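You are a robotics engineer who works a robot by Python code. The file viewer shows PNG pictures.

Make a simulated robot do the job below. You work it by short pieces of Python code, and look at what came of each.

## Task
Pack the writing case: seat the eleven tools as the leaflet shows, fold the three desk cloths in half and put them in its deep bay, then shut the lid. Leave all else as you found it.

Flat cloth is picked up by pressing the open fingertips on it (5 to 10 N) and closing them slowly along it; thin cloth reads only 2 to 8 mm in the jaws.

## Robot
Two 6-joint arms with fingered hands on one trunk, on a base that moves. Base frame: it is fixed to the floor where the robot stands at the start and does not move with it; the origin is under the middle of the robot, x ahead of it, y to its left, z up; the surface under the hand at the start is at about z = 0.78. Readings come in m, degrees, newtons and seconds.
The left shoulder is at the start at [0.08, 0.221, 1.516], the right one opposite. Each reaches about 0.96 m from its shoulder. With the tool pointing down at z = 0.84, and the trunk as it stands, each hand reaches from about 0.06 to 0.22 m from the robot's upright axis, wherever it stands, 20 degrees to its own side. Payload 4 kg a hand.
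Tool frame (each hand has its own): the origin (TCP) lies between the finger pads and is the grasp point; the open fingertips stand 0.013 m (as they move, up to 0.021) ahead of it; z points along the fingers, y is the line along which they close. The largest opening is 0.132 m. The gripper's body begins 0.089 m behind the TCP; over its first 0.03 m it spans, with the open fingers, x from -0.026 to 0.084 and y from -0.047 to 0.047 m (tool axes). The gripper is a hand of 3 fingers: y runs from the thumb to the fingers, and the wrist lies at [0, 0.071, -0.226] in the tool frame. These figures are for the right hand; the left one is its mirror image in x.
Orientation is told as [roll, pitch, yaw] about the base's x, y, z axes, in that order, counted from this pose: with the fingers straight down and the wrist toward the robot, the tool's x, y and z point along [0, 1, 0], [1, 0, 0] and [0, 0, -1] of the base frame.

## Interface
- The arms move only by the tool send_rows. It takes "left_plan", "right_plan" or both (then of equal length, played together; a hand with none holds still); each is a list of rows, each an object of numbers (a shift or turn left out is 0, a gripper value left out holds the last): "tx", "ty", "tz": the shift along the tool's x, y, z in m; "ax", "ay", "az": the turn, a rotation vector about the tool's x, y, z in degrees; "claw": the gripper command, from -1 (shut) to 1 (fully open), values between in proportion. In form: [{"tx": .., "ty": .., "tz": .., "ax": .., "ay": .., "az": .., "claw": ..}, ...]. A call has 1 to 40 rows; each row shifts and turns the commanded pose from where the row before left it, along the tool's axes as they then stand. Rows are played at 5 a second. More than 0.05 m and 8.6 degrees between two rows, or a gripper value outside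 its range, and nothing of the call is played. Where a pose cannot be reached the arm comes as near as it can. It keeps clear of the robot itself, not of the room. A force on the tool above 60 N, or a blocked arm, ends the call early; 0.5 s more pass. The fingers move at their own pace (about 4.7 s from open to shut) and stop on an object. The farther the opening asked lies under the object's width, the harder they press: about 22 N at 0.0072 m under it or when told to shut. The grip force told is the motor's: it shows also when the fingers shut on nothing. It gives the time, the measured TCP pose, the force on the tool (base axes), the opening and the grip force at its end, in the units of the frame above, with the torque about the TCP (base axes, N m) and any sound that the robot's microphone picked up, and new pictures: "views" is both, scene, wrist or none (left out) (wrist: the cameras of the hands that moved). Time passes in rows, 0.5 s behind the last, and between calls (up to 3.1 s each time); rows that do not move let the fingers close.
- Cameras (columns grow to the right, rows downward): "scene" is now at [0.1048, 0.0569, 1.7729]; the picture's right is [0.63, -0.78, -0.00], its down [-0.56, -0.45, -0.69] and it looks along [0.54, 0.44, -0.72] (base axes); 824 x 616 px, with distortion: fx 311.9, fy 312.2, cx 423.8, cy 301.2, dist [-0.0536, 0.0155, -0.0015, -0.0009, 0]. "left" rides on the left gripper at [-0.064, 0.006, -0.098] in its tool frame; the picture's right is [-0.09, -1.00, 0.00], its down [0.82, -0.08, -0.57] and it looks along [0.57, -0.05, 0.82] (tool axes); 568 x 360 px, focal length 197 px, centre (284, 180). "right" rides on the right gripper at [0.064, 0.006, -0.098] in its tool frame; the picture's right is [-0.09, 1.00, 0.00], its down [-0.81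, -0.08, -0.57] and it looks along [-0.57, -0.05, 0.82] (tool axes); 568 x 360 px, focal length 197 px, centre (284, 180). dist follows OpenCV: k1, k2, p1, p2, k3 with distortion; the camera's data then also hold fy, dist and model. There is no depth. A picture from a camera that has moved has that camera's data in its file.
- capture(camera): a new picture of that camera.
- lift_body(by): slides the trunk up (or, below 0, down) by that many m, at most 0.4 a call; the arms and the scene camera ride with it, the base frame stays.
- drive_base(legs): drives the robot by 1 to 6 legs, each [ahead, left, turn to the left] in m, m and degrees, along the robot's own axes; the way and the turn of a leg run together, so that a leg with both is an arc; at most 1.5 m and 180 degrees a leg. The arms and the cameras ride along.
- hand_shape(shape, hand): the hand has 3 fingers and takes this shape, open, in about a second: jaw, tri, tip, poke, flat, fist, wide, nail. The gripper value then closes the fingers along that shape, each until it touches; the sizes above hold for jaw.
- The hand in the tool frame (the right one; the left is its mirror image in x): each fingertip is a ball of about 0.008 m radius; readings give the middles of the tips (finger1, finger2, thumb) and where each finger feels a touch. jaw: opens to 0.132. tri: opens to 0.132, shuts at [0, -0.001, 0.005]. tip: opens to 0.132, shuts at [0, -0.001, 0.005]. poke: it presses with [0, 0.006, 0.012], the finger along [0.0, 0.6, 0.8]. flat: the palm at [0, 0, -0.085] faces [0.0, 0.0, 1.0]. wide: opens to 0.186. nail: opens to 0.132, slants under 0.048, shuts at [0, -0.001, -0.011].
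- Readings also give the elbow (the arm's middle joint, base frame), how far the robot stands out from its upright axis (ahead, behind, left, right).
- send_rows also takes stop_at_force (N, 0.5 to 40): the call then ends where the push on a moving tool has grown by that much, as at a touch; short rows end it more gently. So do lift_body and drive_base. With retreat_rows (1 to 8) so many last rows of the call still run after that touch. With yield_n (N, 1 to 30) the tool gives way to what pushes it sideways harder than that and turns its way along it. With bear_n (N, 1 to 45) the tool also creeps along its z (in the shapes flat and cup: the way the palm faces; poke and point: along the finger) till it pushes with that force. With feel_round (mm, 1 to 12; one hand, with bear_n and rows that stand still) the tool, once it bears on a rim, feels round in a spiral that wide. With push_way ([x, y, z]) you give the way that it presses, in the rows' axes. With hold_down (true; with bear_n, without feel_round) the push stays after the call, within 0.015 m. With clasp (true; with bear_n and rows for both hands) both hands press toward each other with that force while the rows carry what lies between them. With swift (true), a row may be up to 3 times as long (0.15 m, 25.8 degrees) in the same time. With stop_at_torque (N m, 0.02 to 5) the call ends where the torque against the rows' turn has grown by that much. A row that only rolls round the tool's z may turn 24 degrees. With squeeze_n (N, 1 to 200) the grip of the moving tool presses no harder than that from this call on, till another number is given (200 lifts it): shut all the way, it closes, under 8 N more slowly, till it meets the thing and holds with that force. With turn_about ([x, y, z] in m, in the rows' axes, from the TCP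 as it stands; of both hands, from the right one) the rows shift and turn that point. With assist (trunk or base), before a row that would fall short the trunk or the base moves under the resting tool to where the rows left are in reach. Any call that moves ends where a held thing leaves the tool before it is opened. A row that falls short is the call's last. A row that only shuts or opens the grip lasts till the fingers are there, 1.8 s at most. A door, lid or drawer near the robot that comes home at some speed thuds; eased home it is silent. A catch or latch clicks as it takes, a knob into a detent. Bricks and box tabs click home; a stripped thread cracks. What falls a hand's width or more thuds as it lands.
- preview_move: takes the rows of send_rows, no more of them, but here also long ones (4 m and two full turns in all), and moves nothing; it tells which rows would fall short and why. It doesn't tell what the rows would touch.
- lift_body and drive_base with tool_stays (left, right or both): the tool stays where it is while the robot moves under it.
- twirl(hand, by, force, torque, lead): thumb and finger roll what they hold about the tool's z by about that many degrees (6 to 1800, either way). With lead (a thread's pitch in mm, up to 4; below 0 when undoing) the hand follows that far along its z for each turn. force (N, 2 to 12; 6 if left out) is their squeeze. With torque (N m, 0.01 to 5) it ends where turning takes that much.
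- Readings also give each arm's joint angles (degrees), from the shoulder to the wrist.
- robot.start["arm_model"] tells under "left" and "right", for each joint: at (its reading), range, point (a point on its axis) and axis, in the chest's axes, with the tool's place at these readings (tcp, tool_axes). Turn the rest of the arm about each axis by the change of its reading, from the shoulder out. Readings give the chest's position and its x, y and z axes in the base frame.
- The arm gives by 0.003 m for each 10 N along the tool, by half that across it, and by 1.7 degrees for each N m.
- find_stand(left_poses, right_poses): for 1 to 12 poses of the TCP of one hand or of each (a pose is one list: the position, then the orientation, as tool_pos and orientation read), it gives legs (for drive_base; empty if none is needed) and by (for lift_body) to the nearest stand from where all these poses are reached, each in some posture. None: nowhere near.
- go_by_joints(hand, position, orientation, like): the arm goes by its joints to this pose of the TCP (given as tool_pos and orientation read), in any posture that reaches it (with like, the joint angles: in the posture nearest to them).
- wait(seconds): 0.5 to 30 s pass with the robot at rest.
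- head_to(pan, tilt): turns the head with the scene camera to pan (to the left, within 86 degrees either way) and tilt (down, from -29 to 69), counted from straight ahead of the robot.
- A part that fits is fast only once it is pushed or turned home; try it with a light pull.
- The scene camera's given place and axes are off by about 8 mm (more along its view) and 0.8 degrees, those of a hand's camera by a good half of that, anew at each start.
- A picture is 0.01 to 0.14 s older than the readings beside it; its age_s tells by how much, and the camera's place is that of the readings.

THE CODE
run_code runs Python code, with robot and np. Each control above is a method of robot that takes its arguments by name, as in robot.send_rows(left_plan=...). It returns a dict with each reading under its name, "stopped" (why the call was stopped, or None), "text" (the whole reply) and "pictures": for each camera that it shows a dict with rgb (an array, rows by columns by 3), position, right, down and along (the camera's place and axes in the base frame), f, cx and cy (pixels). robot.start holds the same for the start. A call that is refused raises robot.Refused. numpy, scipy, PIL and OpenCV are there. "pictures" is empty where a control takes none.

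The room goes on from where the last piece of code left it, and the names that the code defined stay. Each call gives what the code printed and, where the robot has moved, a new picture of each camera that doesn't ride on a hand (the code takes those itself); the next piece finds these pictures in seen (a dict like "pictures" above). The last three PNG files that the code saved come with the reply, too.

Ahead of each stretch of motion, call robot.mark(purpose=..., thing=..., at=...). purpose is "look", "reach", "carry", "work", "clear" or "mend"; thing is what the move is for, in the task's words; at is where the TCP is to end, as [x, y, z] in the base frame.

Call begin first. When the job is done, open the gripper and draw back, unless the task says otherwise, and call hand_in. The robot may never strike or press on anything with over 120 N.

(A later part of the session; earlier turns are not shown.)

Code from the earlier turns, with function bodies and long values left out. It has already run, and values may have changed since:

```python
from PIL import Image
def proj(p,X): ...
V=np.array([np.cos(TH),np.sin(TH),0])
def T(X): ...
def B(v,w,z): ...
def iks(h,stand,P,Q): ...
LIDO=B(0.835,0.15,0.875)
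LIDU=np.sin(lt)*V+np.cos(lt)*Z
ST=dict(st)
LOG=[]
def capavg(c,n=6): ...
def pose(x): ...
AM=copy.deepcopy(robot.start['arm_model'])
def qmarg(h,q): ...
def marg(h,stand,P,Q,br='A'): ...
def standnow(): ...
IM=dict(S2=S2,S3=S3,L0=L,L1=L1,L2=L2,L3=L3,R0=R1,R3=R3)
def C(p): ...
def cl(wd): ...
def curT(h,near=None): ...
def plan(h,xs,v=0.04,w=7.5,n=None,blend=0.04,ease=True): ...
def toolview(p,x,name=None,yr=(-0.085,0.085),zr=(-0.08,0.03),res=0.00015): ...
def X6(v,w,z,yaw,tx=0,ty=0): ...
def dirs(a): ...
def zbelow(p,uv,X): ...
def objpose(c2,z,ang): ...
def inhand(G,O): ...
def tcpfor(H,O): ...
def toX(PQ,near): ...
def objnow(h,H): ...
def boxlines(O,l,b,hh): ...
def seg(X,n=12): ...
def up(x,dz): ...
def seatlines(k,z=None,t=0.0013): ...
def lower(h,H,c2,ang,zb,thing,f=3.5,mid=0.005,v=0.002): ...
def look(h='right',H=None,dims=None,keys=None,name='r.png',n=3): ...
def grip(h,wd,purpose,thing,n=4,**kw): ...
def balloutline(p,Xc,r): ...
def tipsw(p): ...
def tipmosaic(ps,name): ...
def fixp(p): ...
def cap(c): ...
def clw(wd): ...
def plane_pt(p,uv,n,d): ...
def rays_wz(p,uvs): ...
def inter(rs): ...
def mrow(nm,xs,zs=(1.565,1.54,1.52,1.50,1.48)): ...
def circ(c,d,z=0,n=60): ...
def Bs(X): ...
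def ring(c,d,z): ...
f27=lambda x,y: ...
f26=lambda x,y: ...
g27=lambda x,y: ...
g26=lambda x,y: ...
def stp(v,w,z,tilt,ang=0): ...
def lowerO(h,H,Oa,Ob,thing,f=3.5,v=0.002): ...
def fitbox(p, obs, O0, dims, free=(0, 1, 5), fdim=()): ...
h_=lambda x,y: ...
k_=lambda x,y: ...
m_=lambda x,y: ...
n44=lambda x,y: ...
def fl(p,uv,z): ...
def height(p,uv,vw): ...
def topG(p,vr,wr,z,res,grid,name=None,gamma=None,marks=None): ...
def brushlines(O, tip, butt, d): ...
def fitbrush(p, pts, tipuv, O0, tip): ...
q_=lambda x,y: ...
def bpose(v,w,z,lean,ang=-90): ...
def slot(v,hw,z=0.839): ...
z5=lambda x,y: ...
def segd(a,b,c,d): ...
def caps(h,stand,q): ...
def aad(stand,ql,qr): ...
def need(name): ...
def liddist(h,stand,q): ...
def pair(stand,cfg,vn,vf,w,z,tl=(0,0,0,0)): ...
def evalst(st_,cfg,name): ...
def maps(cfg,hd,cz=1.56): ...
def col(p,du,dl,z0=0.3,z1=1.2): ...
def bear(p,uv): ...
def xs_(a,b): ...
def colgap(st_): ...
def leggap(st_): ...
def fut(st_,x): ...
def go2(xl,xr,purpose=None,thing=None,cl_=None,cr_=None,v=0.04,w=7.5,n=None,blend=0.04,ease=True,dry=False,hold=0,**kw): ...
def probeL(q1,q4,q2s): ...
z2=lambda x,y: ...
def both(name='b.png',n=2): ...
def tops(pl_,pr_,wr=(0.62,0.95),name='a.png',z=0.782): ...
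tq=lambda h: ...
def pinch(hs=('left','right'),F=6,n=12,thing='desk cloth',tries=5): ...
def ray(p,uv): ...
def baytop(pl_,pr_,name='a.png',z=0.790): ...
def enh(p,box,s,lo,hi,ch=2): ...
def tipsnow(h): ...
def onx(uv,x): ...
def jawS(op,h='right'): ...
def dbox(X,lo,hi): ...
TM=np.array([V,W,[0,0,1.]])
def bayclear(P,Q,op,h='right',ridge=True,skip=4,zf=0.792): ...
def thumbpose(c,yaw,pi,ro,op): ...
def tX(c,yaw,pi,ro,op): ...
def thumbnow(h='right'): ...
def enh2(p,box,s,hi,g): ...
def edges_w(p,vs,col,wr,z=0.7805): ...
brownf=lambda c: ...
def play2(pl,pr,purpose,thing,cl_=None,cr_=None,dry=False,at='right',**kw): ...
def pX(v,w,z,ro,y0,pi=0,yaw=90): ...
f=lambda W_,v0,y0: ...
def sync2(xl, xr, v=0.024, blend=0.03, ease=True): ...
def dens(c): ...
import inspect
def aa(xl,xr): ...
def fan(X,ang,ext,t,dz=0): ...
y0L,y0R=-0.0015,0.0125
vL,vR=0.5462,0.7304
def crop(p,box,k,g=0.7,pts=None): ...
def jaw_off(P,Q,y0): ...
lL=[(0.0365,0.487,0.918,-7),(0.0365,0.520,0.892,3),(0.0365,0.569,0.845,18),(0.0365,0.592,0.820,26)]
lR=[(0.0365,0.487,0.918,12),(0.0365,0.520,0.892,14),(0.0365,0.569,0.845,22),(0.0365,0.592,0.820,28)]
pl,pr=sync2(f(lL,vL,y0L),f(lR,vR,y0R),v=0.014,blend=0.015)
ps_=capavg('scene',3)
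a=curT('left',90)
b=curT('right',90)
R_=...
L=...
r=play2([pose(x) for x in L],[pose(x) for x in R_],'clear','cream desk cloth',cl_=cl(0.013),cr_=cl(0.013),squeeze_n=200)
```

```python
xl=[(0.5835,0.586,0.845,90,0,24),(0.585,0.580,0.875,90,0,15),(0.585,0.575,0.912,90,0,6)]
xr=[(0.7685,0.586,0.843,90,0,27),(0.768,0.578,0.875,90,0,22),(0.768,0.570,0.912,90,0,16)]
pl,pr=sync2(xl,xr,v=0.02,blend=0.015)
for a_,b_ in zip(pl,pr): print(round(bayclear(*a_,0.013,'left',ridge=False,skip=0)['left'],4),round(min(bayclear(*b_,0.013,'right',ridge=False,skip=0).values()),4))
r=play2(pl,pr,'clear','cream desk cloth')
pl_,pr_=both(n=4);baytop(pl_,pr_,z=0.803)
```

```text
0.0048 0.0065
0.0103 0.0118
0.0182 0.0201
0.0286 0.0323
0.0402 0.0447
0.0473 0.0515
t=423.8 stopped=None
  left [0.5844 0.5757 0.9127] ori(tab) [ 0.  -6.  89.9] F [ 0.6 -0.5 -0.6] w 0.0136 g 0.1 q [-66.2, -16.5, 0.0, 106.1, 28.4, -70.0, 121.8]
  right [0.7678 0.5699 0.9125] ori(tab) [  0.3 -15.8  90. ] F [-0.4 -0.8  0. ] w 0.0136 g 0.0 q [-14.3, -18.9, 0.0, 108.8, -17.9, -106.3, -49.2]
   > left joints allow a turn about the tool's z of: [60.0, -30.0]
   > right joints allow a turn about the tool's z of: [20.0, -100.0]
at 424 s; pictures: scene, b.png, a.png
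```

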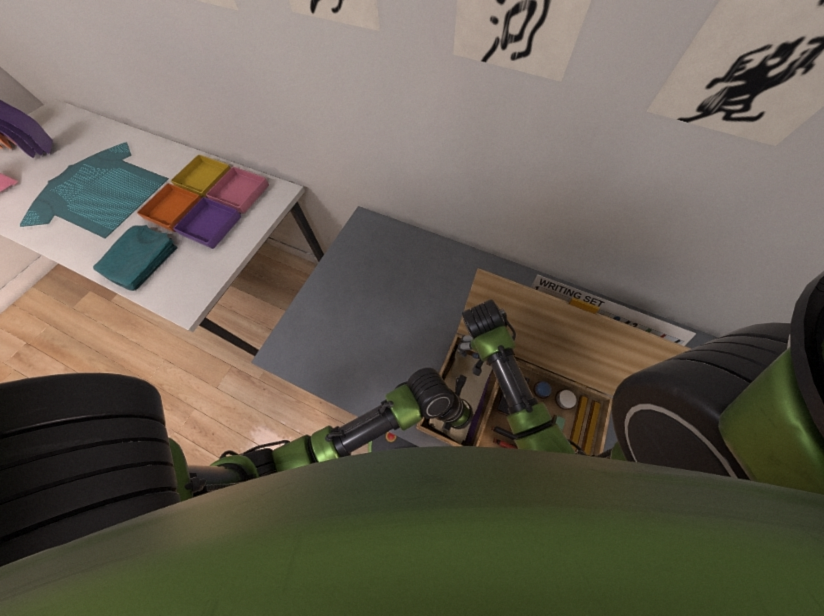

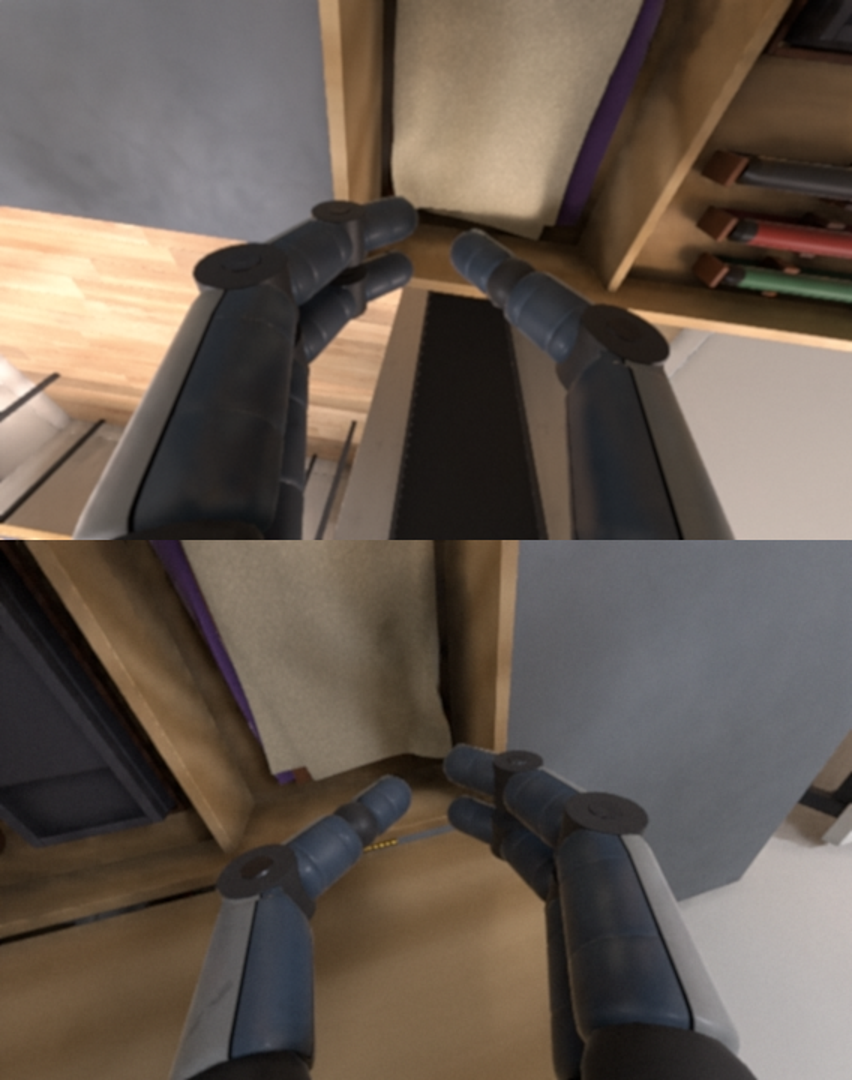

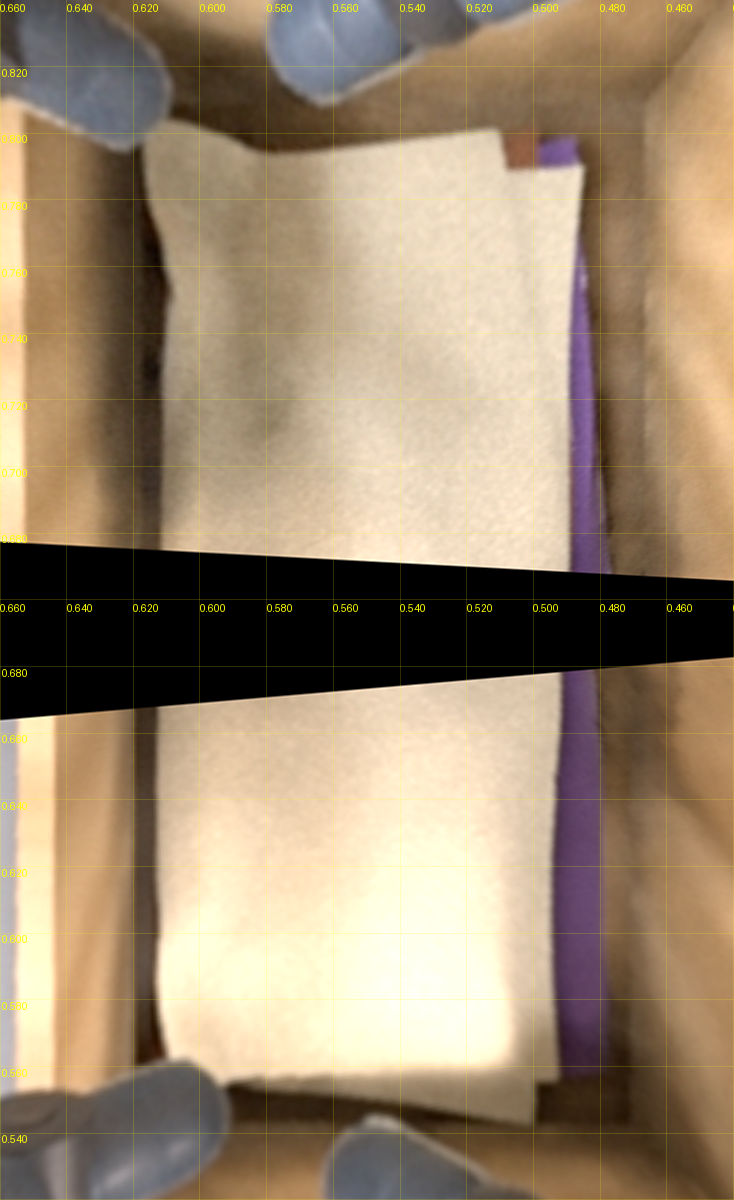

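```python
pl_,pr_=both(n=8)
def crop2(p,box,k,lo,hi):
    a=p['avg'][box[1]:box[3],box[0]:box[2]]
    a=np.clip((a-lo)/(hi-lo),0,1)*255;return Image.fromarray(a.astype('u1')).resize((a.shape[1]*k,a.shape[0]*k),Image.BICUBIC)
crop2(pr_,(110,0,350,200),5,20,165).save('a.png')
crop2(pl_,(220,0,460,200),5,40,215).save('c.png')
ps_=capavg('scene',6)
crop2(ps_,(410,325,510,455),8,10,140).save('s.png')
```

```text
at 424 s; pictures: a.png, c.png, s.png
```

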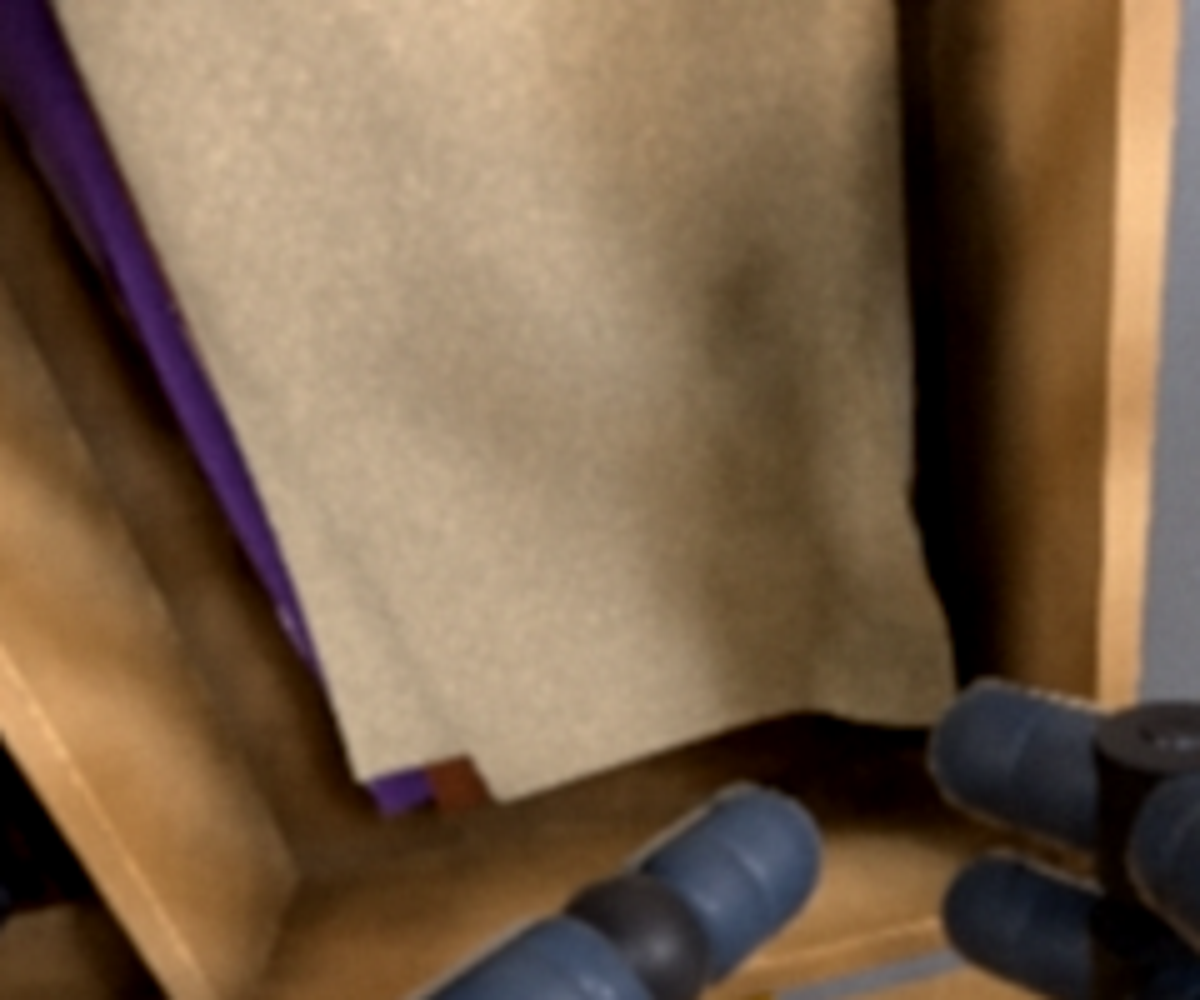

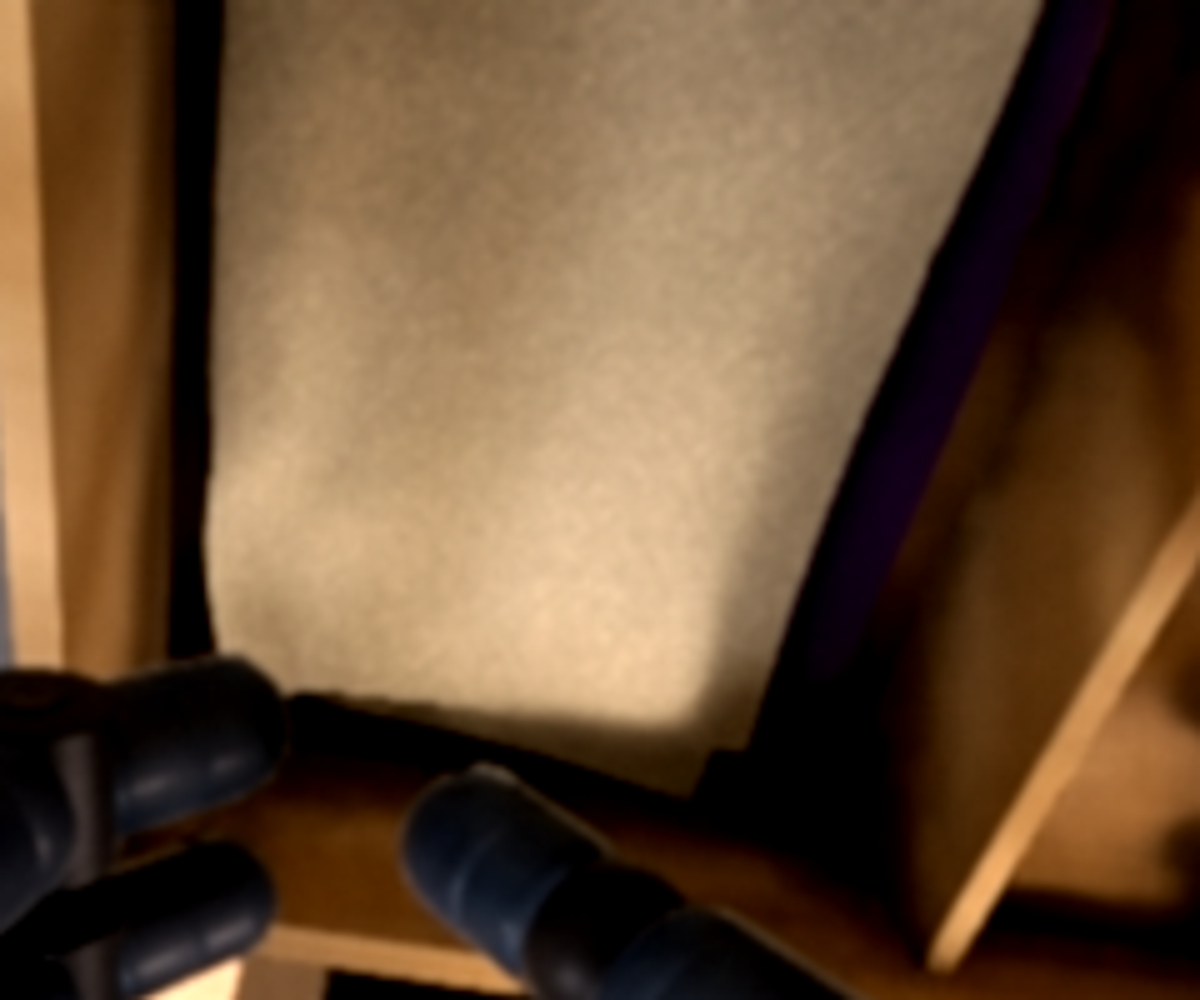

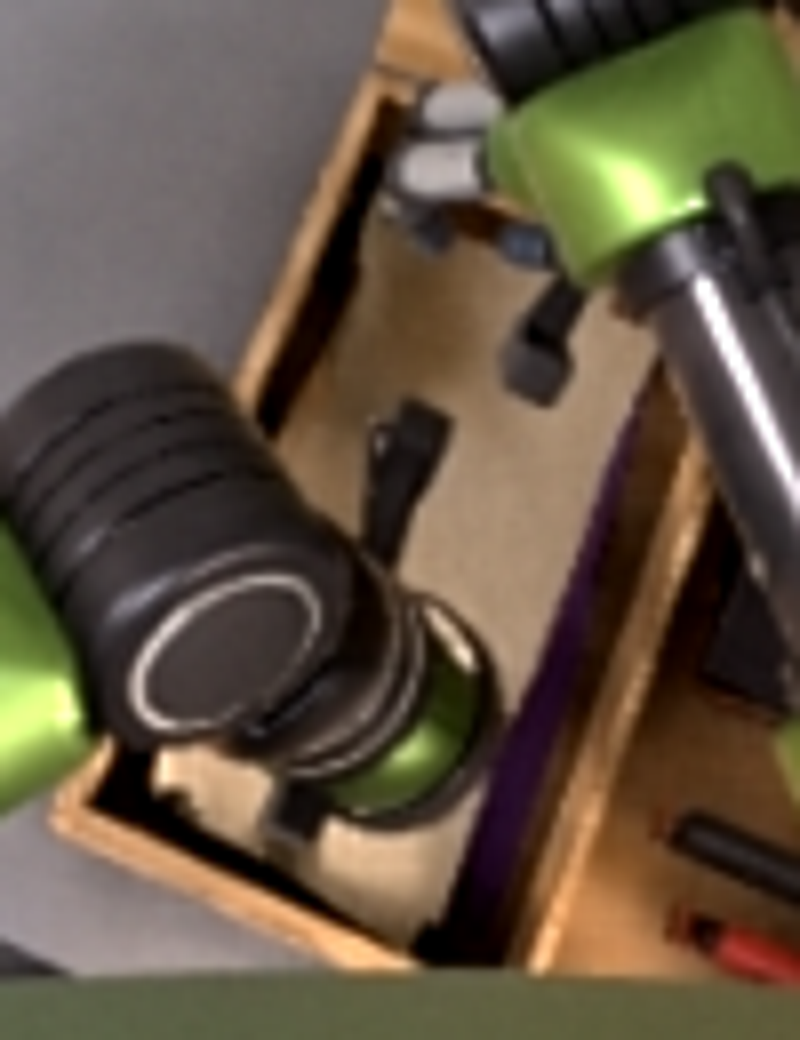

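```python
def ispic(x): return isinstance(x,dict) and 'rgb' in x and 'position' in x
found=[]
def scan(name,x,d=0):
    if ispic(x): found.append((name,x));return
    if d>3: return
    if isinstance(x,dict):
        for k,y in list(x.items())[:400]: scan(name+'[%r]'%(k,),y,d+1)
    elif isinstance(x,(list,tuple)) and len(x)<400:
        for k,y in enumerate(x): scan(name+'[%d]'%k,y,d+1)
for k,x in list(globals().items()):
    if not k.startswith('_') and k not in('found','x','k'): scan(k,x)
scan('robot.start',robot.start)
TAB=B(0.893,0.39,1.155);seen_=set();cands=[]
for nm,p in found:
    key=tuple(np.round(p['position'],3))
    if key in seen_: continue
    seen_.add(key)
    try: u=proj(C(p),np.array([TAB]))[0]
    except Exception as e: print(nm,'err',e);continue
    H_,W_=p['rgb'].shape[:2]
    ok=np.isfinite(u[0]) and 5<u[0]<W_-5 and 5<u[1]<H_-5 and (TAB-np.array(p['position']))@np.array(p['along'])>0
    if ok: cands.append((nm,p,u));print(nm,p['rgb'].shape[:2],T(np.array(p['position'])).round(3),u.round(0),round(np.linalg.norm(TAB-p['position']),2))
print(len(found))
```

```text
seen['scene'] err 'cam'
P0['scene'] (616, 824) [0.119 0.012 1.773] [378. 238.] 1.06
ST['pictures']['right'] err 'cam'
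ST['pictures']['left'] err 'cam'
LOG[4] (616, 824) [0.119 0.013 1.773] [378. 238.] 1.06
LOG[10] (616, 824) [0.114 0.013 1.773] [378. 238.] 1.06
LOG[13] (616, 824) [0.413 0.149 1.798] [351. 225.] 0.84
LOG[16] (616, 824) [0.413 0.15  1.798] [351. 225.] 0.84
LOG[28] (616, 824) [0.413 0.15  1.798] [351. 225.] 0.84
LOG[48] (616, 824) [0.412 0.149 1.758] [347. 214.] 0.81
LOG[55] (616, 824) [0.413 0.149 1.758] [347. 214.] 0.81
LOG[70] (616, 824) [0.413 0.151 1.758] [348. 214.] 0.81
LOG[86] (616, 824) [0.414 0.149 1.758] [347. 215.] 0.81
LOG[90] (616, 824) [0.413 0.151 1.758] [348. 215.] 0.81
LOG[105] (616, 824) [0.414 0.149 1.758] [347. 215.] 0.81
LOG[118] (616, 824) [0.493 0.6   1.788] [584. 305.] 0.78
LOG[121] (616, 824) [0.492 0.597 1.788] [583. 305.] 0.78
LOG[142] (616, 824) [0.493 0.597 1.788] [583. 305.] 0.78
LOG[145] (616, 824) [0.493 0.597 1.788] [583. 305.] 0.78
LOG[161] (616, 824) [0.494 0.597 1.788] [583. 305.] 0.78
LOG[177] (616, 824) [0.495 0.597 1.788] [583. 305.] 0.78
LOG[209] (616, 824) [0.493 0.598 1.788] [583. 305.] 0.78
LOG[229] (616, 824) [0.493 0.596 1.788] [583. 305.] 0.78
c_['pictures']['right'] err 'cam'
pS (616, 824) [0.493 0.601 1.772] [586. 298.] 0.77
394
at 424 s; pictures: none, as the robot has not moved
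```

```python
ps_=capavg('scene',10)
views=[LOG[4],LOG[13],LOG[48],ps_]
I=Image.new('RGB',(1280,960))
for i,p in enumerate(views):
    u=proj(C(p),np.array([TAB]))[0];x0,y0=int(u[0]-32),int(u[1]-24)
    print(i,x0,y0,T(np.array(C(p)['position'])).round(3))
    a=p.get('avg',p['rgb'].astype('f4'))[y0:y0+48,x0:x0+64]
    a=np.clip(a/190,0,1)*255
    I.paste(Image.fromarray(a.astype('u1')).resize((640,480),Image.BICUBIC),((i%2)*640,(i//2)*480))
I.save('a.png')
Image.fromarray(LOG[4]['rgb'][170:400,260:520]).resize((1300,1150),Image.BICUBIC).save('c.png')
print(list(IM.keys())[:100])
```

```text
0 345 214 [0.124 0.017 1.758]
1 318 201 [0.413 0.152 1.783]
2 315 190 [0.413 0.152 1.743]
3 550 281 [0.493 0.6   1.772]
['S2', 'S3', 'L0', 'L1', 'L2', 'L3', 'R0', 'R3', 'R4', 'L4', 'S4', 'R5', 'R11', 'R27']
at 424 s; pictures: a.png, c.png
```

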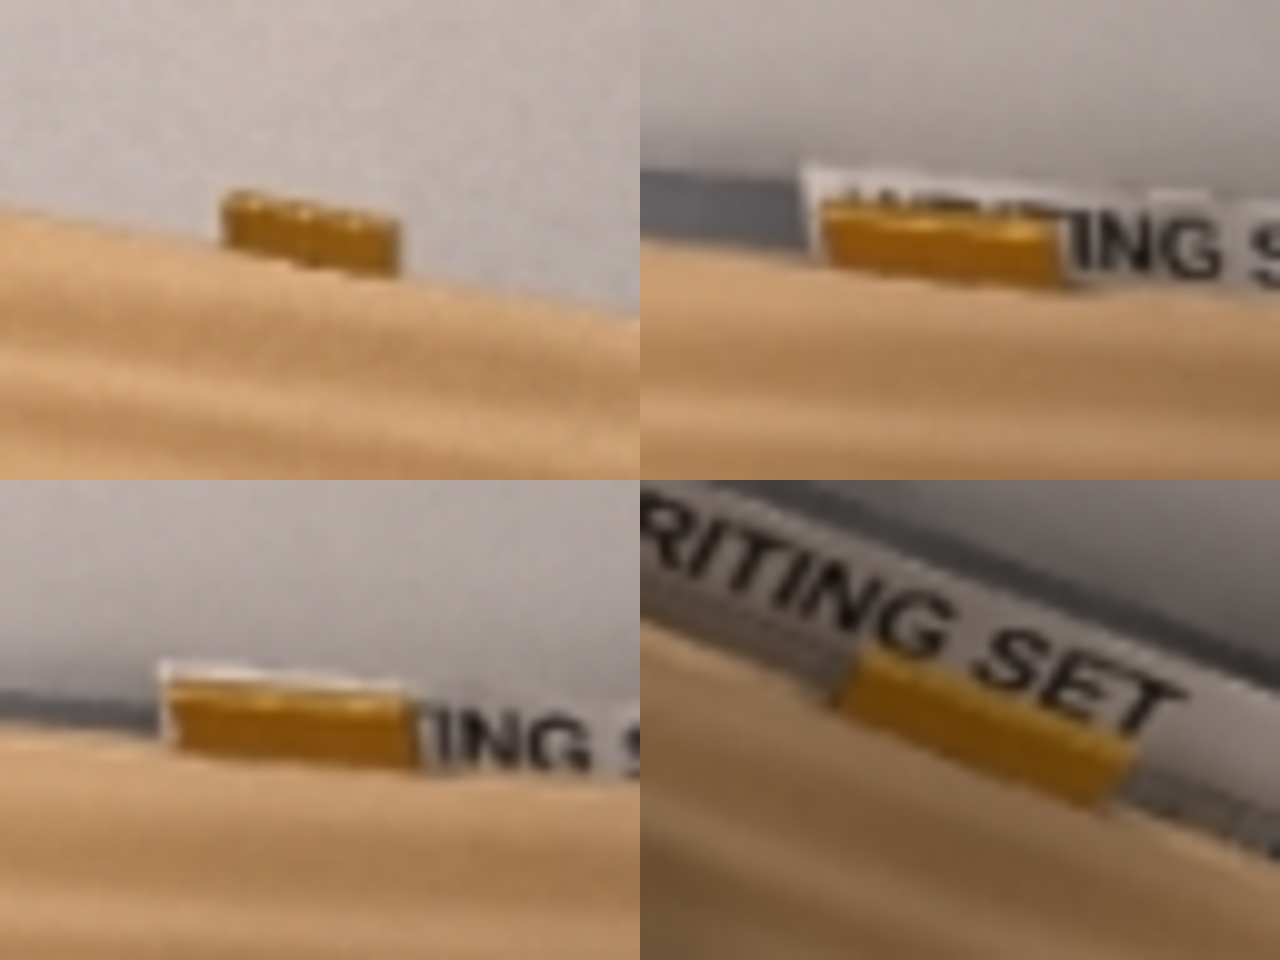

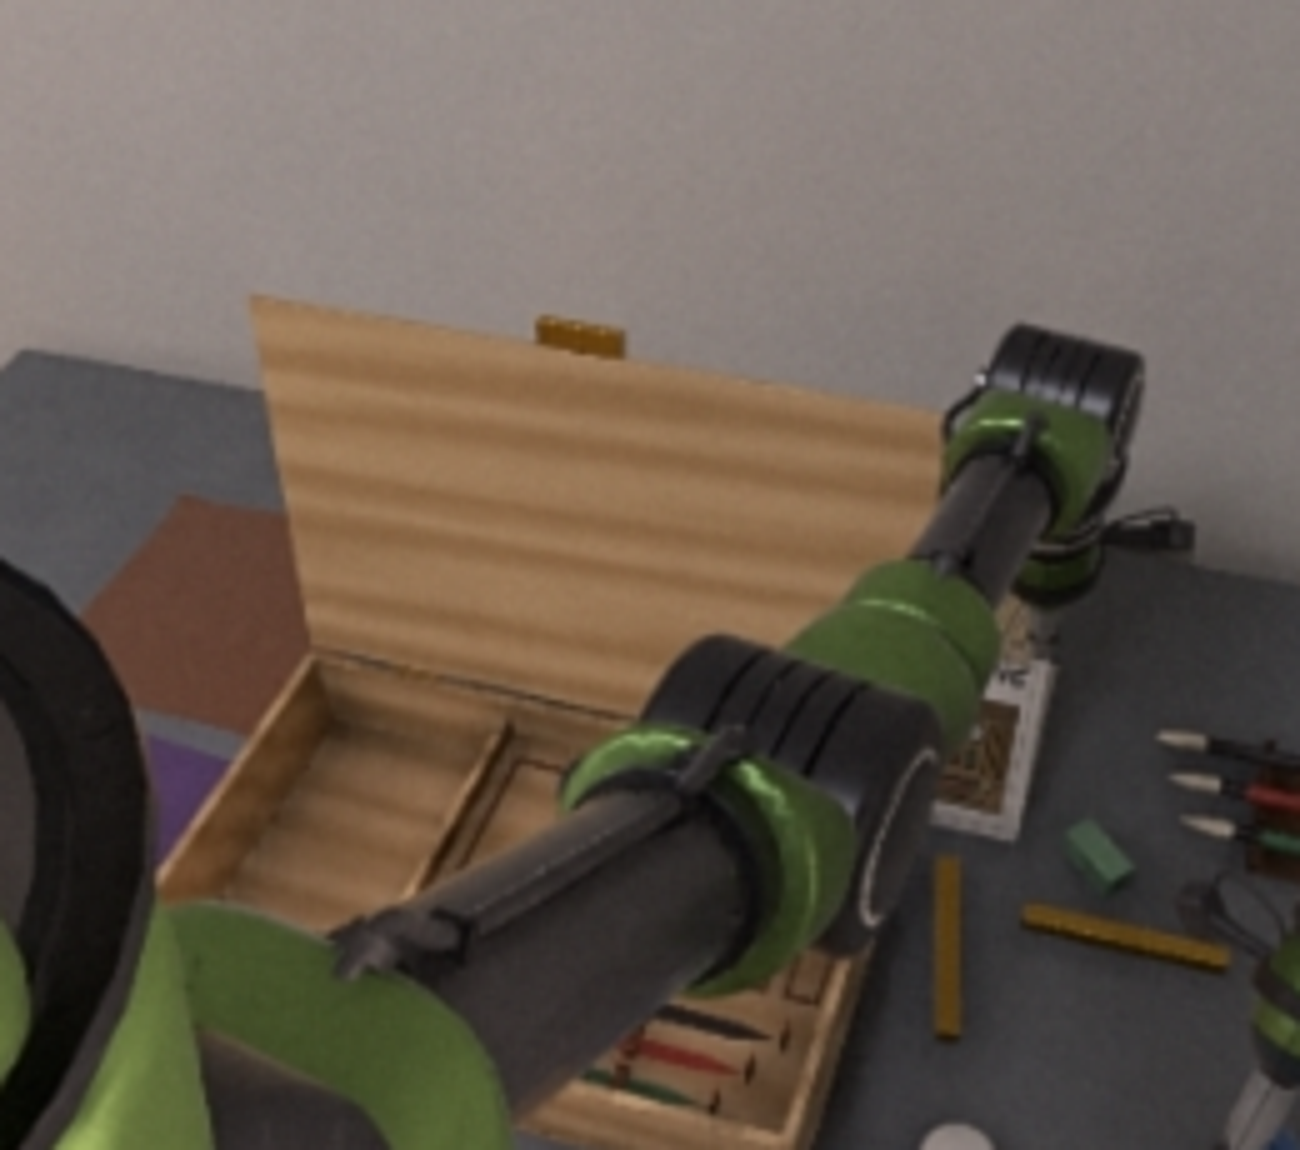

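```python
print(T(LIDO),T(LIDU))
px=lambda x0,y0,X,Y:(x0+X/10-0.5,y0+Y/10-0.5)
obs={'baseL':[(222,247),(178,270),(195,225)],'baseR':[(398,277),(415,290),(458,328)],'topLf':[(222,203),(170,217),(212,185)],'topRf':[(398,224),(412,229),(490,287)],'topLb':[(228,190),(168,200),(222,165)],'topRb':[(400,213),(410,212),(503,265)]}
org=[(345,214),(315,190),(550,281)];vs=[C(LOG[4]),C(LOG[48]),C(ps_)]
def tri3(ps,uvs):
    A=np.zeros((3,3));b=np.zeros(3);L=[]
    for p,uv in zip(ps,uvs):
        d=np.ravel(ray(p,*uv) if len(inspect.signature(ray).parameters)>2 else ray(p,uv));d=d/np.linalg.norm(d);o=np.array(p['position']);M=np.eye(3)-np.outer(d,d);A+=M;b+=M@o;L.append((M,o))
    X=np.linalg.solve(A,b);return X,[round(float(np.linalg.norm(M@(X-o))),4) for M,o in L]
for k,o in obs.items():
    X,res=tri3(vs,[px(*g,*q) for g,q in zip(org,o)]);print(k,T(X).round(4),res)
```

```text
[0.835 0.15  0.875] [0.225  0.     0.9744]
baseL [0.8799 0.4224 1.1594] [0.0017, 0.0005, 0.0022]
baseR [0.8801 0.3632 1.1594] [0.0016, 0.0017, 0.0017]
topLf [0.8854 0.4235 1.171 ] [0.0008, 0.0006, 0.0004]
topRf [0.8847 0.3633 1.1749] [0.0004, 0.0004, 0.0003]
topLb [0.889  0.4234 1.1736] [0.0001, 0.0007, 0.0008]
topRb [0.8879 0.3635 1.1777] [0.0007, 0.0008, 0.0009]
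at 424 s; pictures: none, as the robot has not moved
```

```python
print(AM['left']['range'],AM['right']['range'])
HV,HZ,TW=0.8247,0.8635,0.390
def lidf(th):
    t=np.radians(th);return np.array([-np.cos(t),0,np.sin(t)]),np.array([np.sin(t),0,np.cos(t)])
def tabpose(th,thh,al,rho=0.308,off=0.004,flip=1,w=TW):
    er,en=lidf(th);P=np.array([HV,w,HZ])+rho*er+off*en
    r2,n2=lidf(thh);a=np.radians(al)
    z=-r2*np.cos(a)+np.array([0,1,0])*np.sin(a);y=flip*n2;x=np.cross(y,z)
    Qm=np.c_[x,y,z];P=P-Qm@np.array([0,0,0.0045])
    return B(*P),TM.T@Qm
print(np.allclose(TM.T@np.array([1,0,0]),V))
import time,itertools
t0=time.time()
st=standnow()
for h in ('left','right'):
  for flip in (1,-1):
    print(h,flip)
    for th,bs in ((102,(-25,0)),(60,(-20,0,20)),(25,(0,20)),(0,(0,22))):
      for b in bs:
        row=[]
        for al in range(-90,91,15):
            r=iks(h,st,*tabpose(th,th+b,al,flip=flip))
            row.append('/'.join('%s%.0f'%('A' if x[1][5]<0 else 'B',qmarg(h,x[1])) for x in r if qmarg(h,x[1])>-10) or '-')
        print(' ',th,b,' '.join('%8s'%s for s in row))
print(time.time()-t0)
```

```text
[[-107.0, 107.0], [-66.0, 124.0], [0.0, 0.0], [2.0, 147.0], [-164.0, 164.0], [-115.0, 115.0], [-172.0, 172.0]] [[-107.0, 107.0], [-66.0, 124.0], [0.0, 0.0], [2.0, 147.0], [-164.0, 164.0], [-115.0, 115.0], [-172.0, 172.0]]
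True
left 1
  102 -25    B3/A3    A5/B1   A3/B-1  B-0/A-0  B-5/A-5  B-8/A-8  B-9/A-9        -        -        -        -        -        -
  102 0        -   A1/B-8  B-1/A-1  B-4/A-4        -        -        -        -        -        -        -        -        -
  60 -20  B19/A19  A24/B13  A27/B-7   A25/B6  A18/B-8       A8  A-1/B-6  B-7/A-7        -        -  A-3/B-6        -        -
  60 0  B13/A13  A15/B-1   A14/B3  B10/A10    B3/A3  B-6/A-6        -        -        -        -        -        -        -
  60 20   A10/B2   A9/B-1    B6/A6    B1/A1  B-6/A-6        -        -        -        -        -        -        -        -
  25 0  B39/A39  A29/B28  A15/B-5   A1/B-9  B-8/A-8        -        -        - B-10/A-10  B-6/A-6        -        -        -
  25 20  B37/A37  A34/B20  A24/B-8   A13/B3       A4      A-1      A-4      A-4      A-3      A-1        -        -        -
  0 0  B29/A29  B14/A14  B-4/A-4        -        -        -        -        -        -        -        -        -        -
  0 22  B27/A27  B21/A21   A6/B-2  B-8/A-8        -        -        -        -        -        -        -        -        -
left -1
  102 -25  B36/A22  B45/A-7  A19/B17  A31/B-7  A35/B-8   A34/B6  A33/B19  B29/A29  B19/A19        -        -        -        -
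  102 0  B40/A16  A32/B31  A38/B14   A38/B1      A36      A32   A28/B1  A16/B12        -        -        -        -        -
  60 -20  B46/A19  B39/A11    A6/B5  B18/A18    B9/A9    B2/A2  B-1/A-1  B-1/A-1  B-1/A-1    B1/A1        -        -        -
  60 0  B44/A21  B39/A35  A31/B10  B23/A23  B15/A15    B9/A9    B6/A6    B4/A4    B3/A3    B4/A4        -        -        -
  60 20  B43/A33  B31/A18      A29  A25/B-3   A24/B8  A18/B18  B14/A14  B11/A11    B9/A9    B7/A7    B6/A6        -        -
  25 0   B29/A3      B17   A0/B-2        -        -        -        -        -        -        -        -        -        -
  25 20  B26/A-8  B15/A-1   A1/B-1  B-9/A-9        -        -        -        -        -        -        -        -        -
  0 0        -        -        -        -        -        -        -        -        -        -        -        -        -
  0 22        -        -        -        -        -        -        -        -        -        -        -        -        -
right 1
  102 -25        -        -        -        -        -        -        -        -        -        -        -        -        -
  102 0        -        -        -        -        -        -        -        -        -        -        -        -        -
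  60 -20        -        -        -        -        -      A-7        -        -        -        -        -        -        -
  60 0        -        -        -        -        -        -        -        -        -        -        -        -        -
  60 20        -        -        -        -        -        -        -        -        -        -        -        -        -
  25 0  B-9/A-9  B-7/A-7  B-4/A-4  B-2/A-5        -        -        -        -        -        -        -        -        -
  25 20        -  B-8/A-8  B-3/A-3    B3/A3  B-6/A-6        -        -        -        -        -        -        -        -
  0 0   A6/B-2   A5/B-3   A1/B-4        -        -        -        -        -        -        -        -        -        -
  0 22   B7/A-2   B6/A-3   B3/A-4  B-6/A-6        -        -        -        -        -        -        -        -        -
right -1
  102 -25   B22/A0   B24/A1   B25/A1   B14/A2    B4/A1  B-1/A-3      A-5    B0/A0    B6/A3    B9/A3   B23/A2   B21/A0  B19/A-0
  102 0   B21/A7   B18/A6   B16/A6   B13/A4   B10/A2   B1/A-2      A-6   B3/A-5   B8/A-1   B10/A2   B13/A4   B16/A6   B18/A7
  60 -20        -        -        -        -        -        -        -        -        -        -        -        -        -
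  60 0        -        -        -        -        -        -        -        -        -        -        -        -        -
  60 20        -        -        -        -        - B-10/A-10        -        -        -        -        -        -        -
  25 0        -        -        -        -        -        -        -        -        -        -        -        -        -
  25 20        -        -        -        -        -        -        -        -        -        -        -        -        -
  0 0        -        -        -        -        -        -        -        -        -        -        -        -        -
  0 22        -        -        -        -        -        -        -        -        -        -        -        -        -
0.19205307960510254
at 424 s; pictures: none, as the robot has not moved
```

```python
def colclear(h,st_,q):
    th=np.radians(st_[2]);A=np.array([np.cos(th),np.sin(th)]);Lf=np.array([-np.sin(th),np.cos(th)]);m=9
    for a,b,r in caps(h,st_,q)[1:]:
        X=(a+(b-a)*np.linspace(0,1,6)[:,None])@TM.T
        d=X[:,:2]-np.array(st_[:2]);Y=np.c_[d@A,d@Lf,X[:,2]]
        m=min(m,(dbox(Y,np.array([-0.25,-0.11,0.2]),np.array([-0.035,0.11,1.3]))-r).min())
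    return m
THS=[102,85,68,51,34,17,0]
def evalpath(h,st_,flip,a0,a1,b0,b1,br,full=False):
    m=99;c=9;qs=[]
    for th in THS:
        t=1-th/102;P,Q=tabpose(th,th+b0+(b1-b0)*t,a0+(a1-a0)*t,flip=flip)
        mm,q=marg(h,st_,P,Q,br)
        if q is None or mm<5: return None
        if qs and np.abs(q-qs[-1]).max()>45: return None
        qs.append(q);m=min(m,mm)
    c=min(colclear(h,st_,q) for q in qs[-3:])
    tr=np.abs(np.diff(qs,axis=0)).sum(0)
    return (m,c,tr,qs) if full else (m,c,tr.max())
res=[];t0=time.time()
for v_,w_,hd in itertools.product((0.405,0.35,0.30,0.25,0.20,0.15),(0.40,0.47,0.554,0.62),(29,15,0,-12)):
    st_=(v_,w_,hd,1.555)
    for h,flip,als in (('left',1,(-70,-55,-40,-20)),('left',-1,(-70,-40,-10)),('right',1,(70,45,20,-10)),('right',-1,(70,45,20,-10))):
        for a0,a1 in itertools.product(als,als):
            if abs(a0-a1)>35: continue
            for br in 'AB':
                e=evalpath(h,st_,flip,a0,a1,-25,18,br)
                if e and e[1]>0.03: res.append((e[0],e[1],e[2],h,flip,a0,a1,br,st_))
print(len(res),time.time()-t0)
res.sort(key=lambda x:-x[0])
seen2=set()
for x in res:
    k=(x[3],x[4],x[8])
    if k in seen2: continue
    seen2.add(k)
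    if len(seen2)<60: print('m%.0f col %.3f tr %.0f'%x[:3],x[3:])
```

```text
44 8.674932956695557
m15 col 0.097 tr 138 ('right', -1, -10, 20, 'A', (0.15, 0.4, 0, 1.555))
m14 col 0.061 tr 132 ('right', -1, -10, 20, 'B', (0.2, 0.4, 0, 1.555))
m12 col 0.084 tr 136 ('right', -1, -10, 20, 'B', (0.15, 0.4, 15, 1.555))
m12 col 0.065 tr 101 ('left', 1, -70, -70, 'A', (0.35, 0.62, 15, 1.555))
m10 col 0.082 tr 115 ('left', 1, -55, -70, 'A', (0.3, 0.62, 15, 1.555))
m10 col 0.089 tr 98 ('left', 1, -70, -70, 'A', (0.3, 0.62, 0, 1.555))
m9 col 0.082 tr 96 ('left', 1, -70, -70, 'A', (0.35, 0.62, 0, 1.555))
m9 col 0.097 tr 108 ('left', 1, -55, -70, 'A', (0.25, 0.62, 0, 1.555))
m8 col 0.100 tr 97 ('left', 1, -70, -70, 'A', (0.25, 0.62, -12, 1.555))
m7 col 0.039 tr 115 ('left', 1, -70, -55, 'A', (0.35, 0.62, -12, 1.555))
m7 col 0.099 tr 107 ('left', 1, -55, -70, 'A', (0.2, 0.62, -12, 1.555))
m7 col 0.096 tr 98 ('left', 1, -70, -70, 'A', (0.3, 0.62, -12, 1.555))
m6 col 0.094 tr 111 ('left', 1, -70, -70, 'A', (0.3, 0.554, 15, 1.555))
m6 col 0.049 tr 140 ('right', -1, -10, 20, 'A', (0.25, 0.47, -12, 1.555))
at 424 s; pictures: none, as the robot has not moved
```

```python
print(ST['trunk travel left (down, up)'])
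res=[];t0=time.time()
for v_,w_,hd,z_ in itertools.product((0.38,0.35,0.32,0.29),(0.58,0.62,0.66,0.70,0.74),(29,20,10,0),(1.46,1.51,1.555)):
    st_=(v_,w_,hd,z_)
    for a0,a1,b0 in itertools.product((-80,-68,-55),(-72,-62),(-20,-30)):
        e=evalpath('left',st_,1,a0,a1,b0,18,'A')
        if e and e[1]>0.035: res.append((e[0],e[1],e[2],a0,a1,b0,st_))
print(len(res),time.time()-t0)
res.sort(key=lambda x:-x[0]);seen2=set()
for x in res:
    if x[6] in seen2: continue
    seen2.add(x[6])
    if len(seen2)<45: print('m%.0f col %.3f tr %.0f'%x[:3],x[3:])
x=res[0];e=evalpath('left',x[6],1,x[3],x[4],x[5],18,'A',True);print(np.round(e[3]))
```

```text
[-0.808, 0.032]
893 8.058630228042603
m21 col 0.069 tr 91 (-80, -72, -30, (0.35, 0.74, 0, 1.51))
m20 col 0.077 tr 92 (-68, -72, -30, (0.32, 0.74, 0, 1.51))
m20 col 0.070 tr 98 (-80, -72, -30, (0.35, 0.7, 0, 1.555))
m19 col 0.078 tr 98 (-68, -72, -30, (0.32, 0.7, 0, 1.555))
m19 col 0.064 tr 103 (-68, -72, -30, (0.35, 0.7, 10, 1.555))
m19 col 0.077 tr 86 (-80, -72, -30, (0.32, 0.74, 0, 1.46))
m19 col 0.061 tr 95 (-55, -72, -30, (0.35, 0.74, 10, 1.51))
m19 col 0.069 tr 81 (-80, -72, -30, (0.35, 0.74, 0, 1.46))
m18 col 0.086 tr 103 (-55, -72, -30, (0.29, 0.7, 0, 1.555))
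m18 col 0.061 tr 86 (-68, -72, -30, (0.35, 0.74, 10, 1.46))
m18 col 0.066 tr 105 (-55, -62, -30, (0.32, 0.74, 0, 1.555))
m18 col 0.083 tr 98 (-55, -72, -30, (0.29, 0.74, 0, 1.51))
m18 col 0.060 tr 96 (-80, -72, -20, (0.38, 0.7, 0, 1.555))
m18 col 0.060 tr 80 (-80, -72, -20, (0.38, 0.74, 0, 1.46))
m18 col 0.060 tr 89 (-80, -72, -20, (0.38, 0.74, 0, 1.51))
m18 col 0.059 tr 104 (-80, -72, -20, (0.38, 0.74, 0, 1.555))
m17 col 0.060 tr 83 (-80, -72, -30, (0.38, 0.7, 0, 1.51))
m17 col 0.068 tr 107 (-68, -72, -20, (0.35, 0.74, 0, 1.555))
m17 col 0.083 tr 89 (-68, -72, -30, (0.29, 0.74, 0, 1.46))
m17 col 0.064 tr 91 (-68, -72, -30, (0.35, 0.7, 10, 1.51))
m17 col 0.079 tr 92 (-80, -72, -30, (0.32, 0.7, 0, 1.51))
m17 col 0.070 tr 87 (-80, -72, -30, (0.35, 0.7, 0, 1.51))
m17 col 0.086 tr 94 (-68, -72, -30, (0.29, 0.7, 0, 1.51))
m17 col 0.076 tr 104 (-68, -72, -30, (0.32, 0.66, 10, 1.555))
m16 col 0.073 tr 98 (-68, -72, -30, (0.32, 0.7, 10, 1.51))
m16 col 0.067 tr 97 (-68, -72, -30, (0.35, 0.66, 10, 1.555))
m16 col 0.054 tr 105 (-55, -72, -30, (0.35, 0.66, 20, 1.555))
m16 col 0.072 tr 109 (-55, -72, -30, (0.32, 0.7, 10, 1.555))
m16 col 0.044 tr 96 (-80, -72, -30, (0.38, 0.66, 10, 1.555))
m16 col 0.088 tr 100 (-68, -72, -30, (0.29, 0.66, 0, 1.555))
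m16 col 0.081 tr 99 (-80, -72, -30, (0.32, 0.66, 0, 1.555))
m16 col 0.052 tr 100 (-55, -72, -30, (0.35, 0.7, 20, 1.51))
m16 col 0.061 tr 90 (-80, -72, -30, (0.38, 0.66, 0, 1.555))
m16 col 0.064 tr 86 (-80, -72, -30, (0.35, 0.7, 10, 1.46))
m15 col 0.073 tr 93 (-80, -72, -30, (0.35, 0.66, 0, 1.555))
m15 col 0.061 tr 77 (-80, -72, -30, (0.38, 0.7, 0, 1.46))
m15 col 0.086 tr 89 (-80, -72, -30, (0.29, 0.7, 0, 1.46))
m15 col 0.069 tr 93 (-55, -72, -30, (0.32, 0.74, 10, 1.46))
m15 col 0.052 tr 91 (-68, -72, -30, (0.35, 0.7, 20, 1.46))
m15 col 0.042 tr 81 (-80, -72, -30, (0.38, 0.7, 10, 1.46))
m15 col 0.042 tr 93 (-80, -72, -20, (0.38, 0.7, 10, 1.51))
m15 col 0.042 tr 102 (-80, -72, -30, (0.38, 0.7, 10, 1.555))
m15 col 0.070 tr 79 (-80, -72, -30, (0.35, 0.7, 0, 1.46))
m15 col 0.054 tr 96 (-68, -72, -30, (0.35, 0.66, 20, 1.51))
[[-34.  40.   0.  52.  71. -94.  -7.]
 [-40.  25.   0.  81.  64. -91.   2.]
 [-48.  13.   0.  96.  55. -85.   3.]
 [-59.   4.   0. 102.  44. -73.   2.]
 [-70.  -2.   0.  98.  33. -56.   2.]
 [-79.  -3.   0.  85.  23. -38.   5.]
 [-84.   3.   0.  61.   9. -17.  13.]]
at 424 s; pictures: none, as the robot has not moved
```

```python
res2=[];t0=time.time()
for v_,w_,hd,z_ in itertools.product((0.22,0.16,0.10,0.04),(0.2,0.3,0.4,0.5,0.6,0.7,0.8),(29,15,0,-15),(1.555,)):
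    st_=(v_,w_,hd,z_)
    for h,flip in itertools.product(('left','right'),(1,-1)):
        for a0,a1 in itertools.product((-60,-35,-10,10,35,60),repeat=2):
            if abs(a0-a1)>50: continue
            for br in 'AB':
                e=evalpath(h,st_,flip,a0,a1,-27,20,br,True)
                if e and e[1]>0.035 and np.abs(np.array(e[3])[:,5]).min()>12: res2.append((e[0],e[1],e[2].max(),h,flip,a0,a1,br,st_))
print(len(res2),time.time()-t0)
res2.sort(key=lambda x:-x[0]);seen2=set()
for x in res2:
    k=(x[3],x[4],x[8])
    if k in seen2: continue
    seen2.add(k)
    if len(seen2)<60: print('m%.0f col %.3f tr %.0f'%x[:3],x[3:])
```

```text
206 15.161916732788086
m22 col 0.083 tr 141 ('left', -1, 35, 10, 'B', (0.1, 0.2, -15, 1.555))
m22 col 0.103 tr 130 ('right', -1, -60, -10, 'B', (0.16, 0.6, 0, 1.555))
m22 col 0.095 tr 134 ('left', -1, 35, 10, 'B', (0.22, 0.2, 29, 1.555))
m21 col 0.105 tr 134 ('left', -1, 35, 10, 'B', (0.16, 0.2, 15, 1.555))
m21 col 0.071 tr 131 ('right', -1, -35, -10, 'B', (0.04, 0.5, 29, 1.555))
m21 col 0.097 tr 138 ('left', -1, 35, 10, 'B', (0.1, 0.2, 0, 1.555))
m20 col 0.100 tr 128 ('right', -1, -35, 10, 'B', (0.1, 0.4, 15, 1.555))
m20 col 0.055 tr 139 ('right', -1, 60, 35, 'B', (0.22, 0.5, -15, 1.555))
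m19 col 0.103 tr 139 ('right', -1, -35, -10, 'B', (0.16, 0.6, -15, 1.555))
m19 col 0.062 tr 130 ('left', -1, 35, -10, 'B', (0.22, 0.3, 15, 1.555))
m19 col 0.089 tr 127 ('right', -1, -60, -35, 'B', (0.16, 0.7, 0, 1.555))
m19 col 0.090 tr 129 ('right', -1, -35, -10, 'B', (0.04, 0.5, 15, 1.555))
m19 col 0.079 tr 127 ('right', -1, -60, -10, 'B', (0.22, 0.6, -15, 1.555))
m19 col 0.091 tr 132 ('left', -1, 35, -10, 'B', (0.16, 0.3, 0, 1.555))
m18 col 0.098 tr 130 ('left', -1, 35, -10, 'A', (0.1, 0.4, -15, 1.555))
m18 col 0.087 tr 130 ('right', -1, -35, 10, 'A', (0.16, 0.4, 0, 1.555))
m18 col 0.098 tr 144 ('right', -1, -10, 35, 'A', (0.1, 0.3, 29, 1.555))
m17 col 0.096 tr 131 ('left', -1, 35, 10, 'B', (0.04, 0.3, -15, 1.555))
m17 col 0.099 tr 130 ('right', -1, -35, -10, 'B', (0.1, 0.5, 0, 1.555))
m17 col 0.094 tr 132 ('left', -1, 35, 10, 'B', (0.16, 0.2, 0, 1.555))
m17 col 0.102 tr 142 ('left', -1, 35, -10, 'A', (0.16, 0.3, 15, 1.555))
m17 col 0.067 tr 142 ('left', -1, 10, -35, 'A', (0.22, 0.4, 0, 1.555))
m17 col 0.086 tr 141 ('left', -1, 35, -10, 'A', (0.22, 0.3, 29, 1.555))
m16 col 0.106 tr 123 ('right', -1, -60, -35, 'B', (0.22, 0.7, -15, 1.555))
m16 col 0.061 tr 141 ('right', -1, 60, 35, 'B', (0.16, 0.5, -15, 1.555))
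m16 col 0.090 tr 144 ('right', -1, -35, -10, 'B', (0.1, 0.6, 0, 1.555))
m16 col 0.087 tr 133 ('right', -1, -35, 10, 'B', (0.04, 0.4, 29, 1.555))
m16 col 0.096 tr 136 ('right', -1, -35, 10, 'B', (0.16, 0.5, 0, 1.555))
m16 col 0.094 tr 134 ('right', -1, -10, 10, 'A', (0.04, 0.4, 15, 1.555))
m16 col 0.068 tr 130 ('left', -1, 35, 10, 'B', (0.22, 0.2, 15, 1.555))
m16 col 0.098 tr 130 ('left', -1, 10, -10, 'A', (0.04, 0.4, -15, 1.555))
m16 col 0.102 tr 144 ('left', -1, 35, -10, 'A', (0.1, 0.3, 0, 1.555))
m15 col 0.081 tr 133 ('right', -1, -60, -35, 'B', (0.1, 0.7, 0, 1.555))
m15 col 0.097 tr 130 ('right', -1, -10, 10, 'A', (0.1, 0.4, 0, 1.555))
m15 col 0.080 tr 123 ('left', -1, 10, -10, 'A', (0.16, 0.4, 0, 1.555))
m15 col 0.097 tr 106 ('left', 1, -60, -60, 'A', (0.22, 0.7, -15, 1.555))
m15 col 0.071 tr 145 ('right', -1, -10, 35, 'A', (0.22, 0.4, 0, 1.555))
m15 col 0.099 tr 131 ('right', -1, -60, -35, 'B', (0.16, 0.7, -15, 1.555))
m15 col 0.100 tr 131 ('right', -1, -60, -10, 'B', (0.1, 0.5, 15, 1.555))
m15 col 0.050 tr 132 ('right', -1, 35, -10, 'A', (0.1, 0.8, 15, 1.555))
m15 col 0.043 tr 131 ('right', -1, 35, -10, 'A', (0.04, 0.7, 29, 1.555))
m14 col 0.074 tr 143 ('right', -1, -60, -10, 'B', (0.1, 0.6, 15, 1.555))
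m14 col 0.097 tr 148 ('left', -1, 10, -35, 'A', (0.16, 0.4, -15, 1.555))
m14 col 0.087 tr 135 ('right', -1, -10, 35, 'A', (0.16, 0.3, 29, 1.555))
m14 col 0.079 tr 132 ('right', -1, -10, 10, 'A', (0.16, 0.4, -15, 1.555))
m13 col 0.101 tr 140 ('left', -1, 35, -10, 'B', (0.1, 0.3, -15, 1.555))
m13 col 0.102 tr 127 ('right', -1, -35, 10, 'B', (0.1, 0.4, 29, 1.555))
m13 col 0.042 tr 132 ('right', -1, -35, 10, 'A', (0.22, 0.4, -15, 1.555))
m11 col 0.036 tr 137 ('left', -1, 35, -10, 'A', (0.22, 0.4, 15, 1.555))
m9 col 0.075 tr 122 ('right', -1, -35, 10, 'B', (0.16, 0.4, 15, 1.555))
m8 col 0.064 tr 135 ('right', -1, -60, -35, 'B', (0.16, 0.7, 15, 1.555))
m7 col 0.052 tr 122 ('right', -1, -60, -35, 'A', (0.04, 0.6, 29, 1.555))
m7 col 0.098 tr 113 ('right', 1, 60, 60, 'A', (0.22, 0.2, 0, 1.555))
m5 col 0.037 tr 132 ('right', -1, 10, -10, 'A', (0.04, 0.8, 15, 1.555))
at 424 s; pictures: none, as the robot has not moved
```

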